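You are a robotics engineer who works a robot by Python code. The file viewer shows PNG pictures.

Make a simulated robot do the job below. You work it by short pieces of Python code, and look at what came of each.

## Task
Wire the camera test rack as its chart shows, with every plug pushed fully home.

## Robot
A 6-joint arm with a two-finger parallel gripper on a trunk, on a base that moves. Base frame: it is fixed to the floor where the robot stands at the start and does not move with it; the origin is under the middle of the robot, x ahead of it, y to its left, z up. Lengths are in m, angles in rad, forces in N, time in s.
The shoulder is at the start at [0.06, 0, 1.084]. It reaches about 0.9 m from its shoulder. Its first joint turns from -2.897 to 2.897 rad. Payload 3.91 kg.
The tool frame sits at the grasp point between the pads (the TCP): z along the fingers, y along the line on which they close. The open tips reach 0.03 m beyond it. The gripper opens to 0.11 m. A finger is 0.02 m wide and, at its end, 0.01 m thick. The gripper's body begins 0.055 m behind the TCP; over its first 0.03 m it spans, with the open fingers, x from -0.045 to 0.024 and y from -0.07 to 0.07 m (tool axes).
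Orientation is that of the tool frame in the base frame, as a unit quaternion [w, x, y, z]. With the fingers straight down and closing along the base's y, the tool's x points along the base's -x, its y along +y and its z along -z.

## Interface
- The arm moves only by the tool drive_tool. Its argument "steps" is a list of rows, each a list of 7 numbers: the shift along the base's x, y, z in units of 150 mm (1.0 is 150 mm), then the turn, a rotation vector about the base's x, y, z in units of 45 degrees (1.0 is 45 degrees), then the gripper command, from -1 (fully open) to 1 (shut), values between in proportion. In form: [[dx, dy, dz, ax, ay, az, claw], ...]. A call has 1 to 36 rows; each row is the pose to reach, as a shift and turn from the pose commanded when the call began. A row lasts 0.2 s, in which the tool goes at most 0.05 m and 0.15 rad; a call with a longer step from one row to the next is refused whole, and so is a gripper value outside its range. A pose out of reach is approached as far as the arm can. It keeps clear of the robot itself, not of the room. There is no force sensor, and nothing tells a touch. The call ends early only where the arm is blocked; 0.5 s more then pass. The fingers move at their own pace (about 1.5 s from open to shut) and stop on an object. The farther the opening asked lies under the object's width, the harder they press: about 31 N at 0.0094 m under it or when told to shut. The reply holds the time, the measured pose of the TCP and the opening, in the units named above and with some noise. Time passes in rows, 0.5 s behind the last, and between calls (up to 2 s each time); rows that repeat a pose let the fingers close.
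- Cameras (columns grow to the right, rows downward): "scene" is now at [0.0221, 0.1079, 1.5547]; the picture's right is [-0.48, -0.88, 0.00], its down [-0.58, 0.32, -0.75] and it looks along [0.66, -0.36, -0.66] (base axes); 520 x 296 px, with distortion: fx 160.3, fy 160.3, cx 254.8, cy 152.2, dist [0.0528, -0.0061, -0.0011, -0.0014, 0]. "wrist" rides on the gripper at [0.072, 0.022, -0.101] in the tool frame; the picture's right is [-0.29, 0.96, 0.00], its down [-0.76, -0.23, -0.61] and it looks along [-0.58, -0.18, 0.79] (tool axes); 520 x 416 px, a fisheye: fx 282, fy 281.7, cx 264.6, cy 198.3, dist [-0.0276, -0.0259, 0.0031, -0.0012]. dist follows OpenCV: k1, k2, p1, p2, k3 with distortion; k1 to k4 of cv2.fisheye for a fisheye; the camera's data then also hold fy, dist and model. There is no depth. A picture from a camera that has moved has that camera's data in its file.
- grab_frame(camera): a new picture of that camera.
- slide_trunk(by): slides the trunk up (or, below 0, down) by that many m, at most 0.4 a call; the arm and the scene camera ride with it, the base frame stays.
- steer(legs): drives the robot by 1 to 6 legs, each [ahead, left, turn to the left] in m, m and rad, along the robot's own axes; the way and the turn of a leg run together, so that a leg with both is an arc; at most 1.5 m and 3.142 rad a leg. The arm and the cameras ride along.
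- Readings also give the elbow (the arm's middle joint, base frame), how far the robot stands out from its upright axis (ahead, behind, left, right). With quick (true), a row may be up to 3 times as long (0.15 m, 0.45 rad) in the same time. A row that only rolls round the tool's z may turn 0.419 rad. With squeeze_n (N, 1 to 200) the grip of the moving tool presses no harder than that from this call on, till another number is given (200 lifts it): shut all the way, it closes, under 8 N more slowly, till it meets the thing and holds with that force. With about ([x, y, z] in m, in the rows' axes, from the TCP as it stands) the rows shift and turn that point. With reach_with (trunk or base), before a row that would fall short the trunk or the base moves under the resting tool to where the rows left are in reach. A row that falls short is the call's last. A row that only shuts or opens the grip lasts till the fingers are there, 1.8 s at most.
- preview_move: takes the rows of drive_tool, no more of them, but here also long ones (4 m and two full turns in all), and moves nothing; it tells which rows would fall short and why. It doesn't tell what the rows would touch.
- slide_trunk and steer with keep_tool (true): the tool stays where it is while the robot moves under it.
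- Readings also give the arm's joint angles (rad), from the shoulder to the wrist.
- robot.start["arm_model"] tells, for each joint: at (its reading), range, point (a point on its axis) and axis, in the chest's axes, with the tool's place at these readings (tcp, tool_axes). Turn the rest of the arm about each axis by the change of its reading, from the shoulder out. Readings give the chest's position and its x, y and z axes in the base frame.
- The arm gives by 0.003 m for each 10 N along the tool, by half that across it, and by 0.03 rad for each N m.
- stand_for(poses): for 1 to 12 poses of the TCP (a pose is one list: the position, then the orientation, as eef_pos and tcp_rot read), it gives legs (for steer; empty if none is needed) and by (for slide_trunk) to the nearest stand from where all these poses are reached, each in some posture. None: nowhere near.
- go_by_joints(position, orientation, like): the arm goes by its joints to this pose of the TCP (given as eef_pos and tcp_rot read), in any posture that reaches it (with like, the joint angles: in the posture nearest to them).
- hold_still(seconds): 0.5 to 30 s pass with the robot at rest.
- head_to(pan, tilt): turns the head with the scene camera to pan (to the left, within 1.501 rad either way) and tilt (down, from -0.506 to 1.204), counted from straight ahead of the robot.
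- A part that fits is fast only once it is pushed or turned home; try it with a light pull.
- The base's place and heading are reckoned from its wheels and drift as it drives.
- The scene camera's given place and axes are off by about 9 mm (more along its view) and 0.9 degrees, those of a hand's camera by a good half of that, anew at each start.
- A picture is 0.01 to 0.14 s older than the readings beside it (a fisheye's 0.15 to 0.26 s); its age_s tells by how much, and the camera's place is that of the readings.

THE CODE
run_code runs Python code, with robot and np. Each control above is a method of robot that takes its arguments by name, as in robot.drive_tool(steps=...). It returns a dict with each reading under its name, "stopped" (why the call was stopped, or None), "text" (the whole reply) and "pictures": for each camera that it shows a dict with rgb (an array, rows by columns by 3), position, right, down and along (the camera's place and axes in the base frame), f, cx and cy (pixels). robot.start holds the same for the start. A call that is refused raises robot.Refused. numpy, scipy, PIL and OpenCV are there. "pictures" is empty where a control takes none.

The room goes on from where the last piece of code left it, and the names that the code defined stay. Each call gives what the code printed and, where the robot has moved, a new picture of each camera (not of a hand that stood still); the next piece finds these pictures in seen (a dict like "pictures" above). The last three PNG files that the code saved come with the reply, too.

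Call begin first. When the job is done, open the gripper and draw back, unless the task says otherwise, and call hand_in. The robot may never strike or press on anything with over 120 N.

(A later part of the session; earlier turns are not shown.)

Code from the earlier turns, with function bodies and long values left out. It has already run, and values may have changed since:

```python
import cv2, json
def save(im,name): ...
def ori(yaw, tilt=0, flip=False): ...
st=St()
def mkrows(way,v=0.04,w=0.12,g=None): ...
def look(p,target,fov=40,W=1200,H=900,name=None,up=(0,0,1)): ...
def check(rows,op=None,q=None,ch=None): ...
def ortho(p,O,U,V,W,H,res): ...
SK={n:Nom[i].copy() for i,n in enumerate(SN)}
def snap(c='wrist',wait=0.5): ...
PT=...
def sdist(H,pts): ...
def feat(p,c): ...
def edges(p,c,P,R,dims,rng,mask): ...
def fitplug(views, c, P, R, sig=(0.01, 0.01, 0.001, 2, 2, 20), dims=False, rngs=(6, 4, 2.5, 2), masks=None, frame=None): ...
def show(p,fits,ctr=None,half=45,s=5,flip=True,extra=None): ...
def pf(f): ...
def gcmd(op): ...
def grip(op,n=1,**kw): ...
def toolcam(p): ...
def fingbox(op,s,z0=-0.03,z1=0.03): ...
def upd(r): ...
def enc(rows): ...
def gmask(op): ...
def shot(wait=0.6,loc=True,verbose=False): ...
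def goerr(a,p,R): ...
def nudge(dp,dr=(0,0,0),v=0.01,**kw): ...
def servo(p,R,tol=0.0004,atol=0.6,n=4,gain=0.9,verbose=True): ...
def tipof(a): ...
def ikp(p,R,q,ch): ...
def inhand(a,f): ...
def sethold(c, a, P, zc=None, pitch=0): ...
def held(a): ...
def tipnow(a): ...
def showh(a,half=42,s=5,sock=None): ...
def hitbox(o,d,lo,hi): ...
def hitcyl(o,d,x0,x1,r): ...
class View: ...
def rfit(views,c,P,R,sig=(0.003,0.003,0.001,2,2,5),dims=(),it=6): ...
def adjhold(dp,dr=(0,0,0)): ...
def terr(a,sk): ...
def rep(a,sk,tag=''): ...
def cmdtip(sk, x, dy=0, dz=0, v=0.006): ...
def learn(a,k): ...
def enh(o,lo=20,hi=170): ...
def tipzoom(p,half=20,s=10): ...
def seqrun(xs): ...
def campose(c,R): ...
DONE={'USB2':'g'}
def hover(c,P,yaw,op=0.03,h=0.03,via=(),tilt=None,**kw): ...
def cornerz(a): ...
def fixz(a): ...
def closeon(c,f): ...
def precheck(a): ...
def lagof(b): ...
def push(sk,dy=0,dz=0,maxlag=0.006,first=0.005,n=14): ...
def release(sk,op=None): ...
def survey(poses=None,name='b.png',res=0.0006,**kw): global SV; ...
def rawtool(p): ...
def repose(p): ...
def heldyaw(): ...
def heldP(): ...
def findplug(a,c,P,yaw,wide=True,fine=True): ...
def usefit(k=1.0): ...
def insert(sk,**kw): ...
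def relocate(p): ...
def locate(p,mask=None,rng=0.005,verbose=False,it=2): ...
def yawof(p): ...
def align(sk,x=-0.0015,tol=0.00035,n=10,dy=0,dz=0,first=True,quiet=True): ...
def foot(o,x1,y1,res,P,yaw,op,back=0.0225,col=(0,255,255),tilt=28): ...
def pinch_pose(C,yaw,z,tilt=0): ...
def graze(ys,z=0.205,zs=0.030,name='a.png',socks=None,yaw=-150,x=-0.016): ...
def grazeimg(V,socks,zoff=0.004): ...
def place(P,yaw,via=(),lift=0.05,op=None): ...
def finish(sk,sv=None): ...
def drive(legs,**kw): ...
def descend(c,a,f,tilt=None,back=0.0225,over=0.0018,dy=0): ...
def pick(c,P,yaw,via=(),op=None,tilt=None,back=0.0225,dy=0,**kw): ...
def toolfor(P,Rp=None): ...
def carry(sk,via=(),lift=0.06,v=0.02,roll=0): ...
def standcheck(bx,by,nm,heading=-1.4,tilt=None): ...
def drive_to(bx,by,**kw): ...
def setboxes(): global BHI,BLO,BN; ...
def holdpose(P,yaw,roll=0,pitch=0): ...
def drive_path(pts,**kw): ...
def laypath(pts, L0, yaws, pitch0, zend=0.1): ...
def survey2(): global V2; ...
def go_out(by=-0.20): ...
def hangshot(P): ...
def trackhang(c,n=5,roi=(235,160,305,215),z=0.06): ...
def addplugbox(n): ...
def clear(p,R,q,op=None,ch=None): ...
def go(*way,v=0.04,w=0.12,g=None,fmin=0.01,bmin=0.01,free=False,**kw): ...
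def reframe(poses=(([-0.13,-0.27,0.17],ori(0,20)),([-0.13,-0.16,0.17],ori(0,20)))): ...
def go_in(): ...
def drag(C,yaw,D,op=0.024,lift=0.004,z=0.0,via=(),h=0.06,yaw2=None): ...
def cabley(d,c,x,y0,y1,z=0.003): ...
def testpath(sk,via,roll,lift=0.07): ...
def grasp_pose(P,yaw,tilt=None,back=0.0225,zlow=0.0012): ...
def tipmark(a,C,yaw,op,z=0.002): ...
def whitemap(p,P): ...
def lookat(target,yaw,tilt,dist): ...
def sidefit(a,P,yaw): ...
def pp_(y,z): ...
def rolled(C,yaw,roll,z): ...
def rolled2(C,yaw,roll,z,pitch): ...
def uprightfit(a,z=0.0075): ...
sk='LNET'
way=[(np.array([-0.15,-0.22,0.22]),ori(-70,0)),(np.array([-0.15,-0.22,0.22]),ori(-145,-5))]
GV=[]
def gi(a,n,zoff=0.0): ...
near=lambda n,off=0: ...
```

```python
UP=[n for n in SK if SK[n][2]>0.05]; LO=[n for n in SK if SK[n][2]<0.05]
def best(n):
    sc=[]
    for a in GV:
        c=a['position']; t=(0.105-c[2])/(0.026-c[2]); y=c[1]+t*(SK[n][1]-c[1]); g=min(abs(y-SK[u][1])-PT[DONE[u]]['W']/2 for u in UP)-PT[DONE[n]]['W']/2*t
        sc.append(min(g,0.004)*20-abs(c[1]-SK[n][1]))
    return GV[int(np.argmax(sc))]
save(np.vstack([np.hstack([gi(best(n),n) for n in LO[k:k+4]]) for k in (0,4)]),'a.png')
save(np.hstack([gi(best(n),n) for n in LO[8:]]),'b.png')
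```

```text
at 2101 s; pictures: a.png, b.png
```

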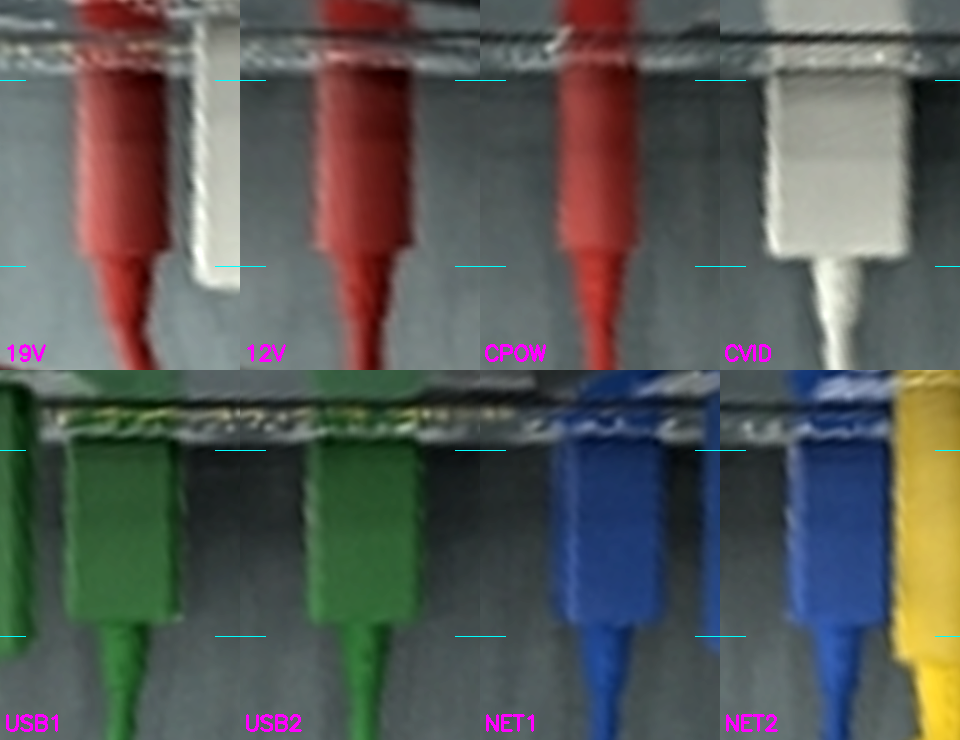

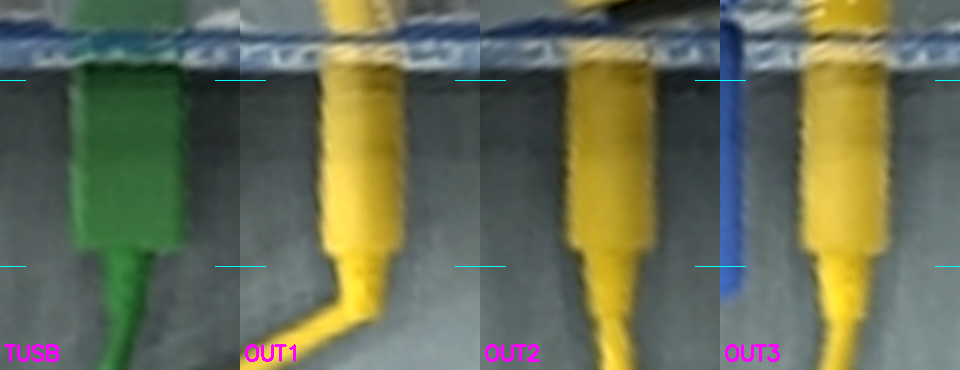

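```python
go(campose([-0.05,-0.12,0.33],ori(-140,-12)),([-0.17,-0.18,0.23],ori(-130,-5)),([-0.17,-0.18,0.23],ori(-60,0)),([-0.15,-0.10,0.22],ori(0,0)))
TV=[]
for p,R in (([-0.10,-0.03,0.215],ori(0,-2)),([-0.09,-0.20,0.215],ori(0,-2)),([-0.09,-0.33,0.215],ori(0,-2))):
    go((p,R)); TV.append(shot(wait=0.9))
save(enh(look(TV[0],[-0.10,-0.03,0.03],fov=62,W=1000,H=800,up=(1,0,0)),5,215),'a.png')
save(enh(look(TV[2],[-0.14,-0.31,0.03],fov=62,W=1000,H=800,up=(1,0,0)),5,215),'b.png')
```

```text
at 2114 s; pictures: scene, wrist, a.png, b.png
```

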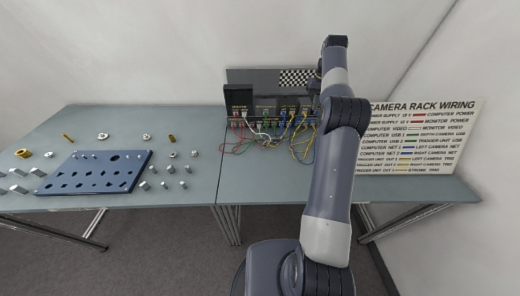

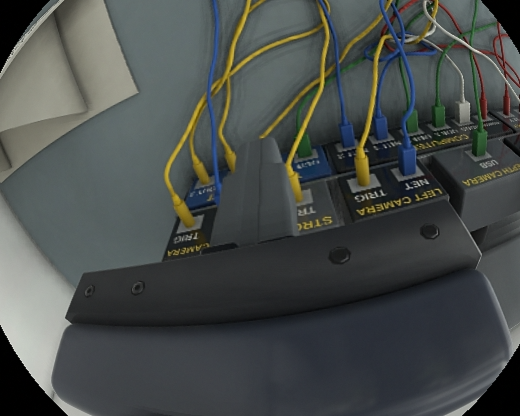

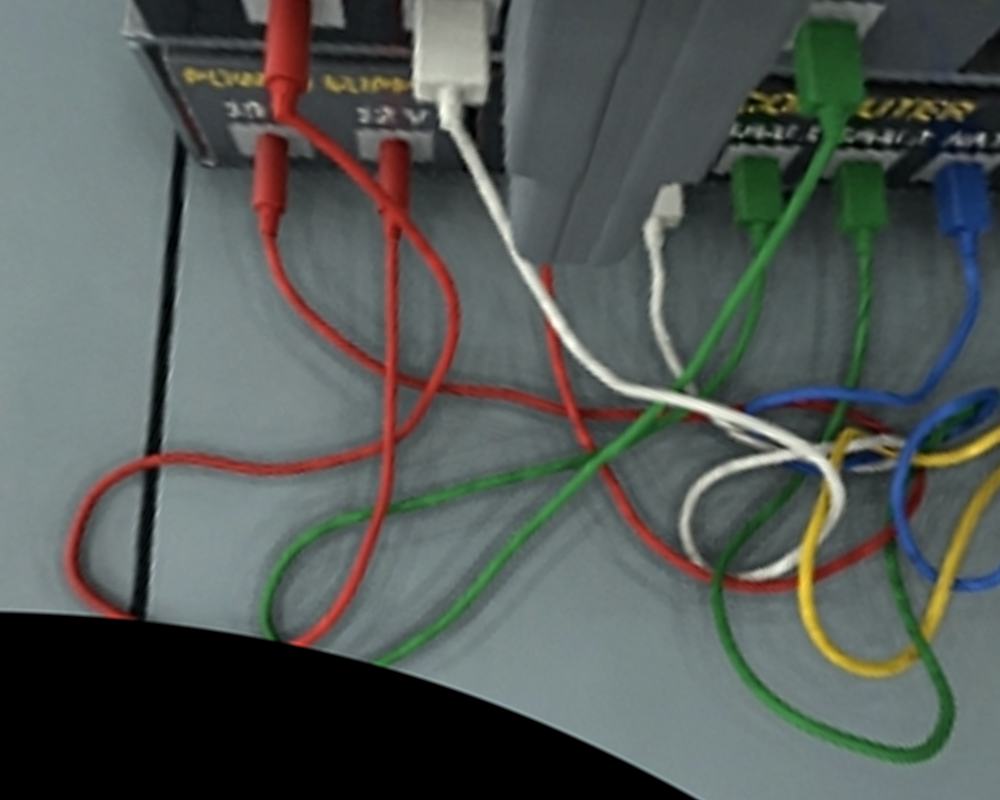

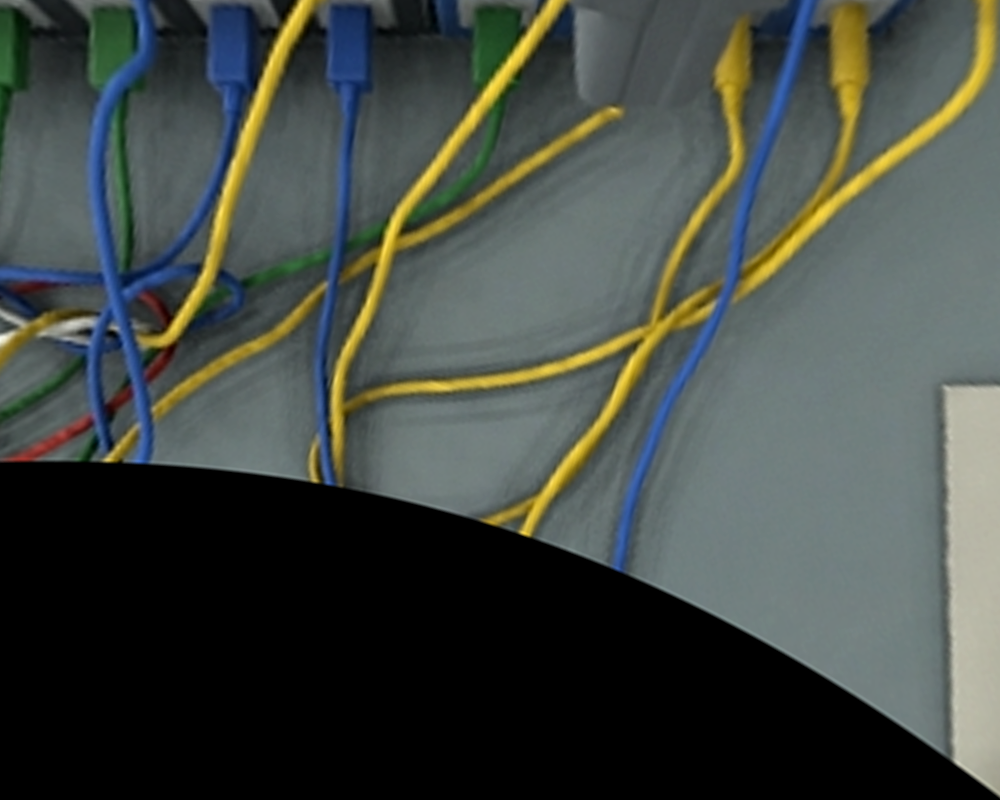

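```python
go(([-0.17,-0.25,0.215],ori(0,-4))); t1=shot(wait=0.9)
save(enh(look(t1,[-0.14,-0.35,0.03],fov=58,W=900,H=800,up=(1,0,0)),5,215),'a.png')
T=lookat([-0.25,-0.66,0.13],-45,38,0.36); print(T[0])
print(check(mkrows([(np.array([-0.32,-0.30,0.25]),ori(-20,10)),T],0.03,0.1)))
go(([-0.32,-0.30,0.25],ori(-20,10)),T,v=0.03,w=0.1,bmin=0.03); t2=shot(wait=0.9,loc=False)
save(look(t2,[-0.25,-0.66,0.13],fov=65,W=1100,H=800),'b.png')
```

```text
[-0.3294 -0.5209  0.3221]
{'fobs': (0.1037, 'chart10'), 'fing': (0.1037, 'chart10'), 'body': (0.1267, 'chart12'), 'wrist': (0.1666, 'chart12'), 'arm': (0.2046, 'table'), 'jm': 0.444, 'err': 0.0, 'dq': 0.14, 'q': array([ 0.7 ,  0.12,  0.  ,  1.42, -0.05,  0.93,  0.08])}
at 2120 s; pictures: scene, wrist, a.png, b.png
```

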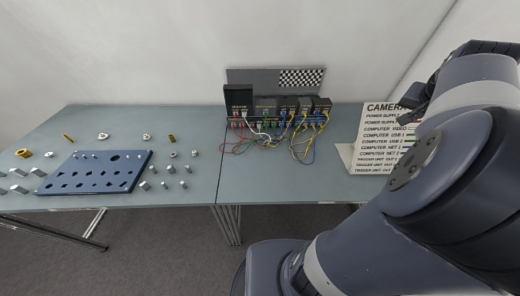

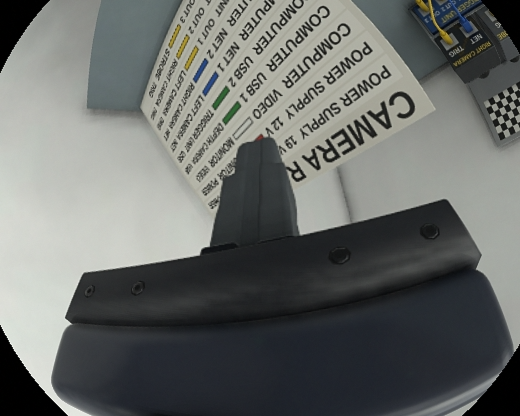

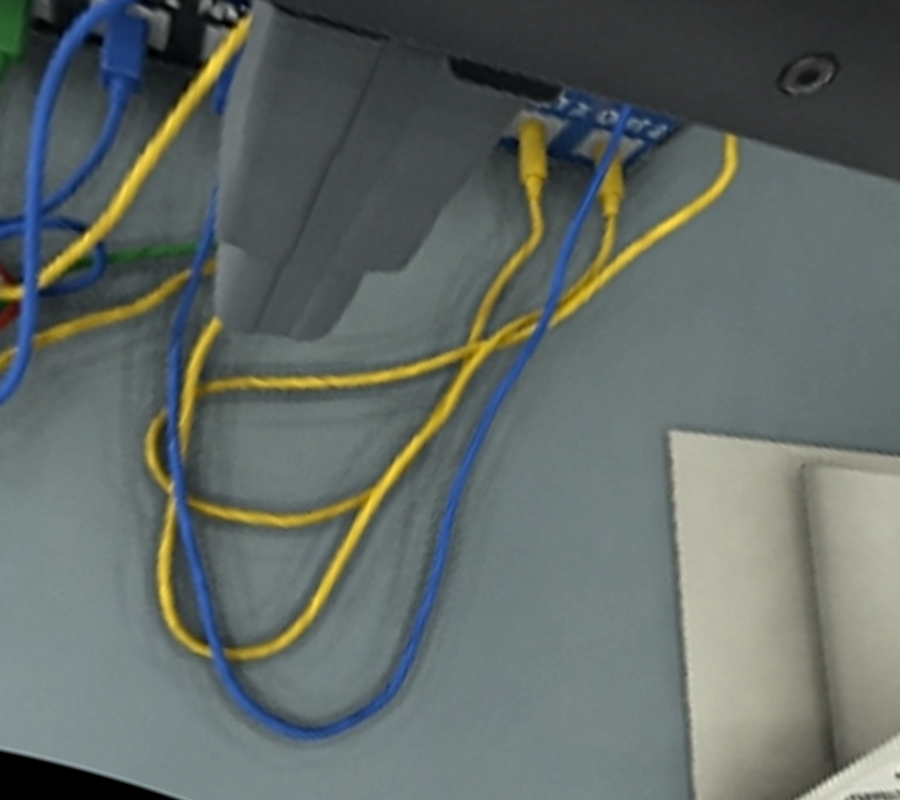

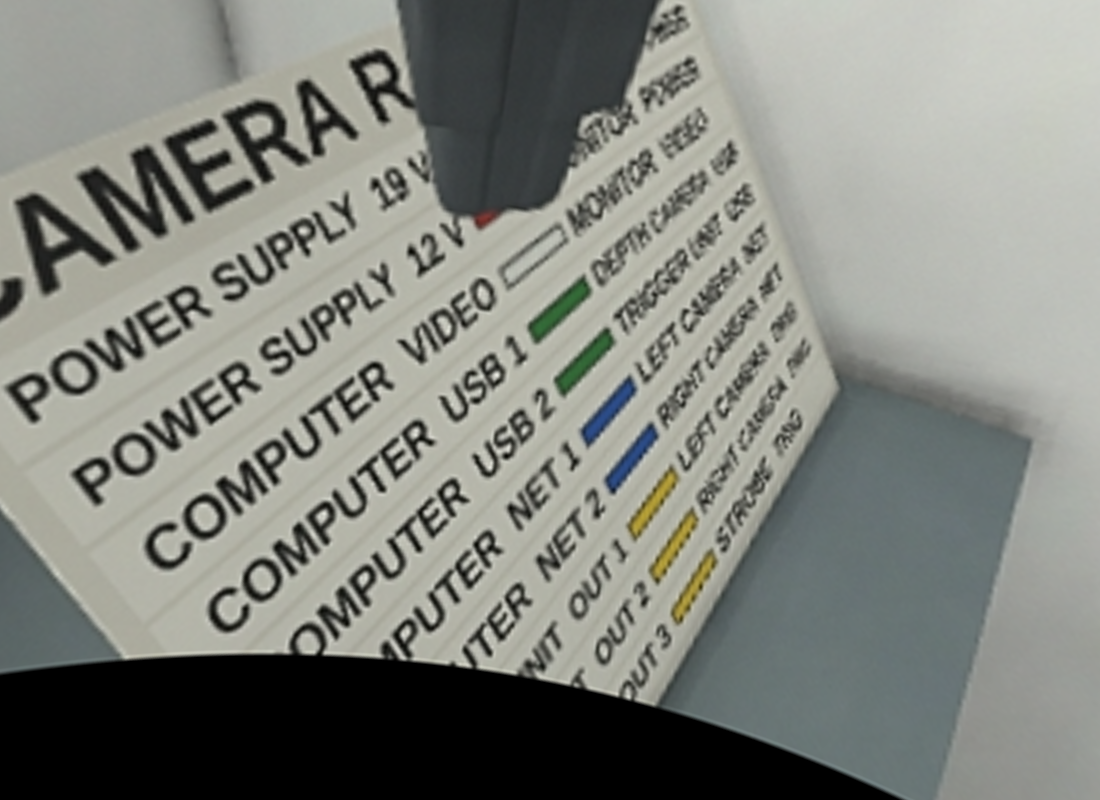

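```python
go(([-0.36,-0.32,0.28],ori(-15,10)),([-0.38,-0.19,0.26],ori(0,35)),v=0.03,w=0.1,g=-1); grip(0.11)
r=robot.hold_still(seconds=5); upd(r); print(st.r['opening'], st.mp)
w=shot(wait=0.6,loc=False); s=snap('scene')
save(enh(look(w,[-0.05,-0.19,0.06],fov=75,W=1200,H=700),5,215),'a.png')
```

```text
0.1099 [-0.3806 -0.19    0.2599]
at 2130 s; pictures: scene, wrist, a.png
```

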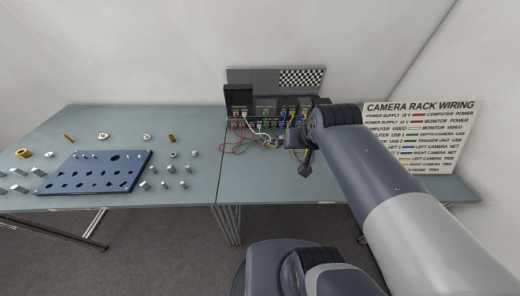

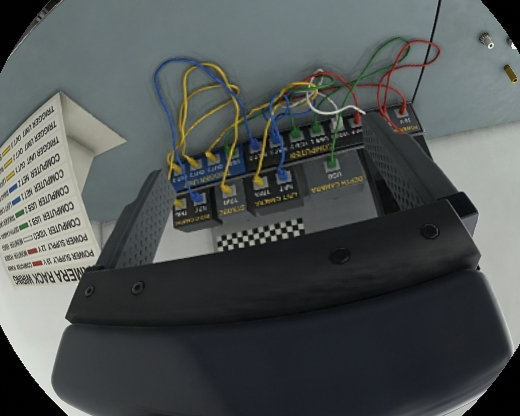

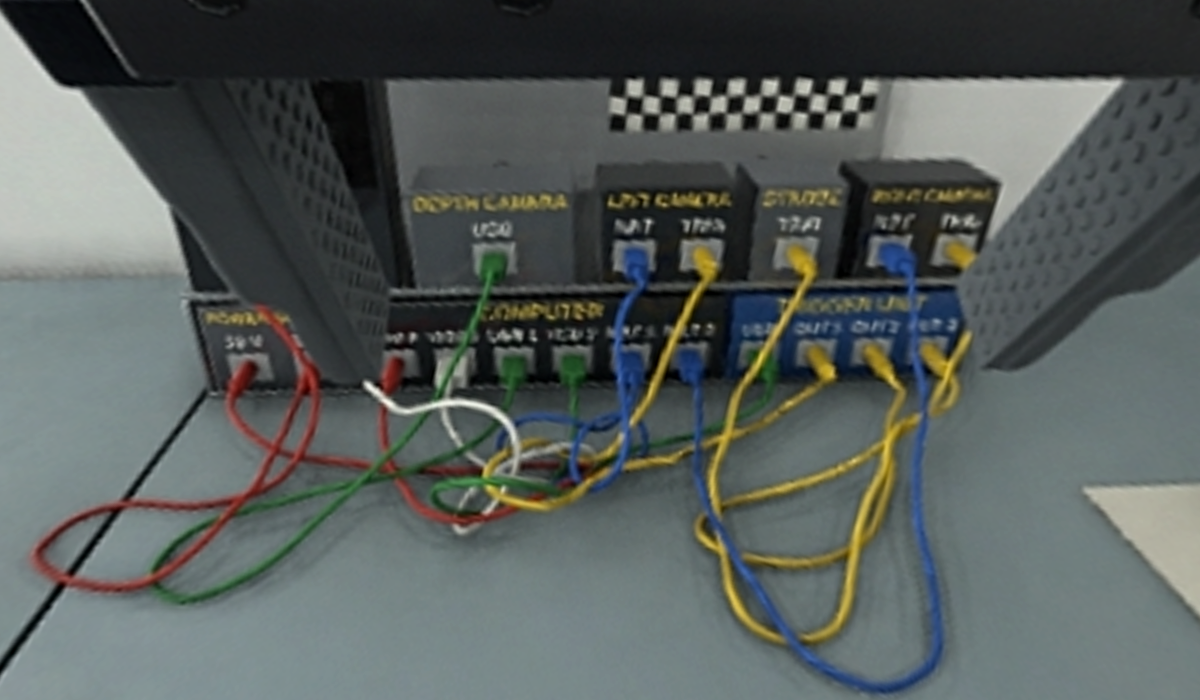

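Request:
hand_in()

```text
Handed in.
```

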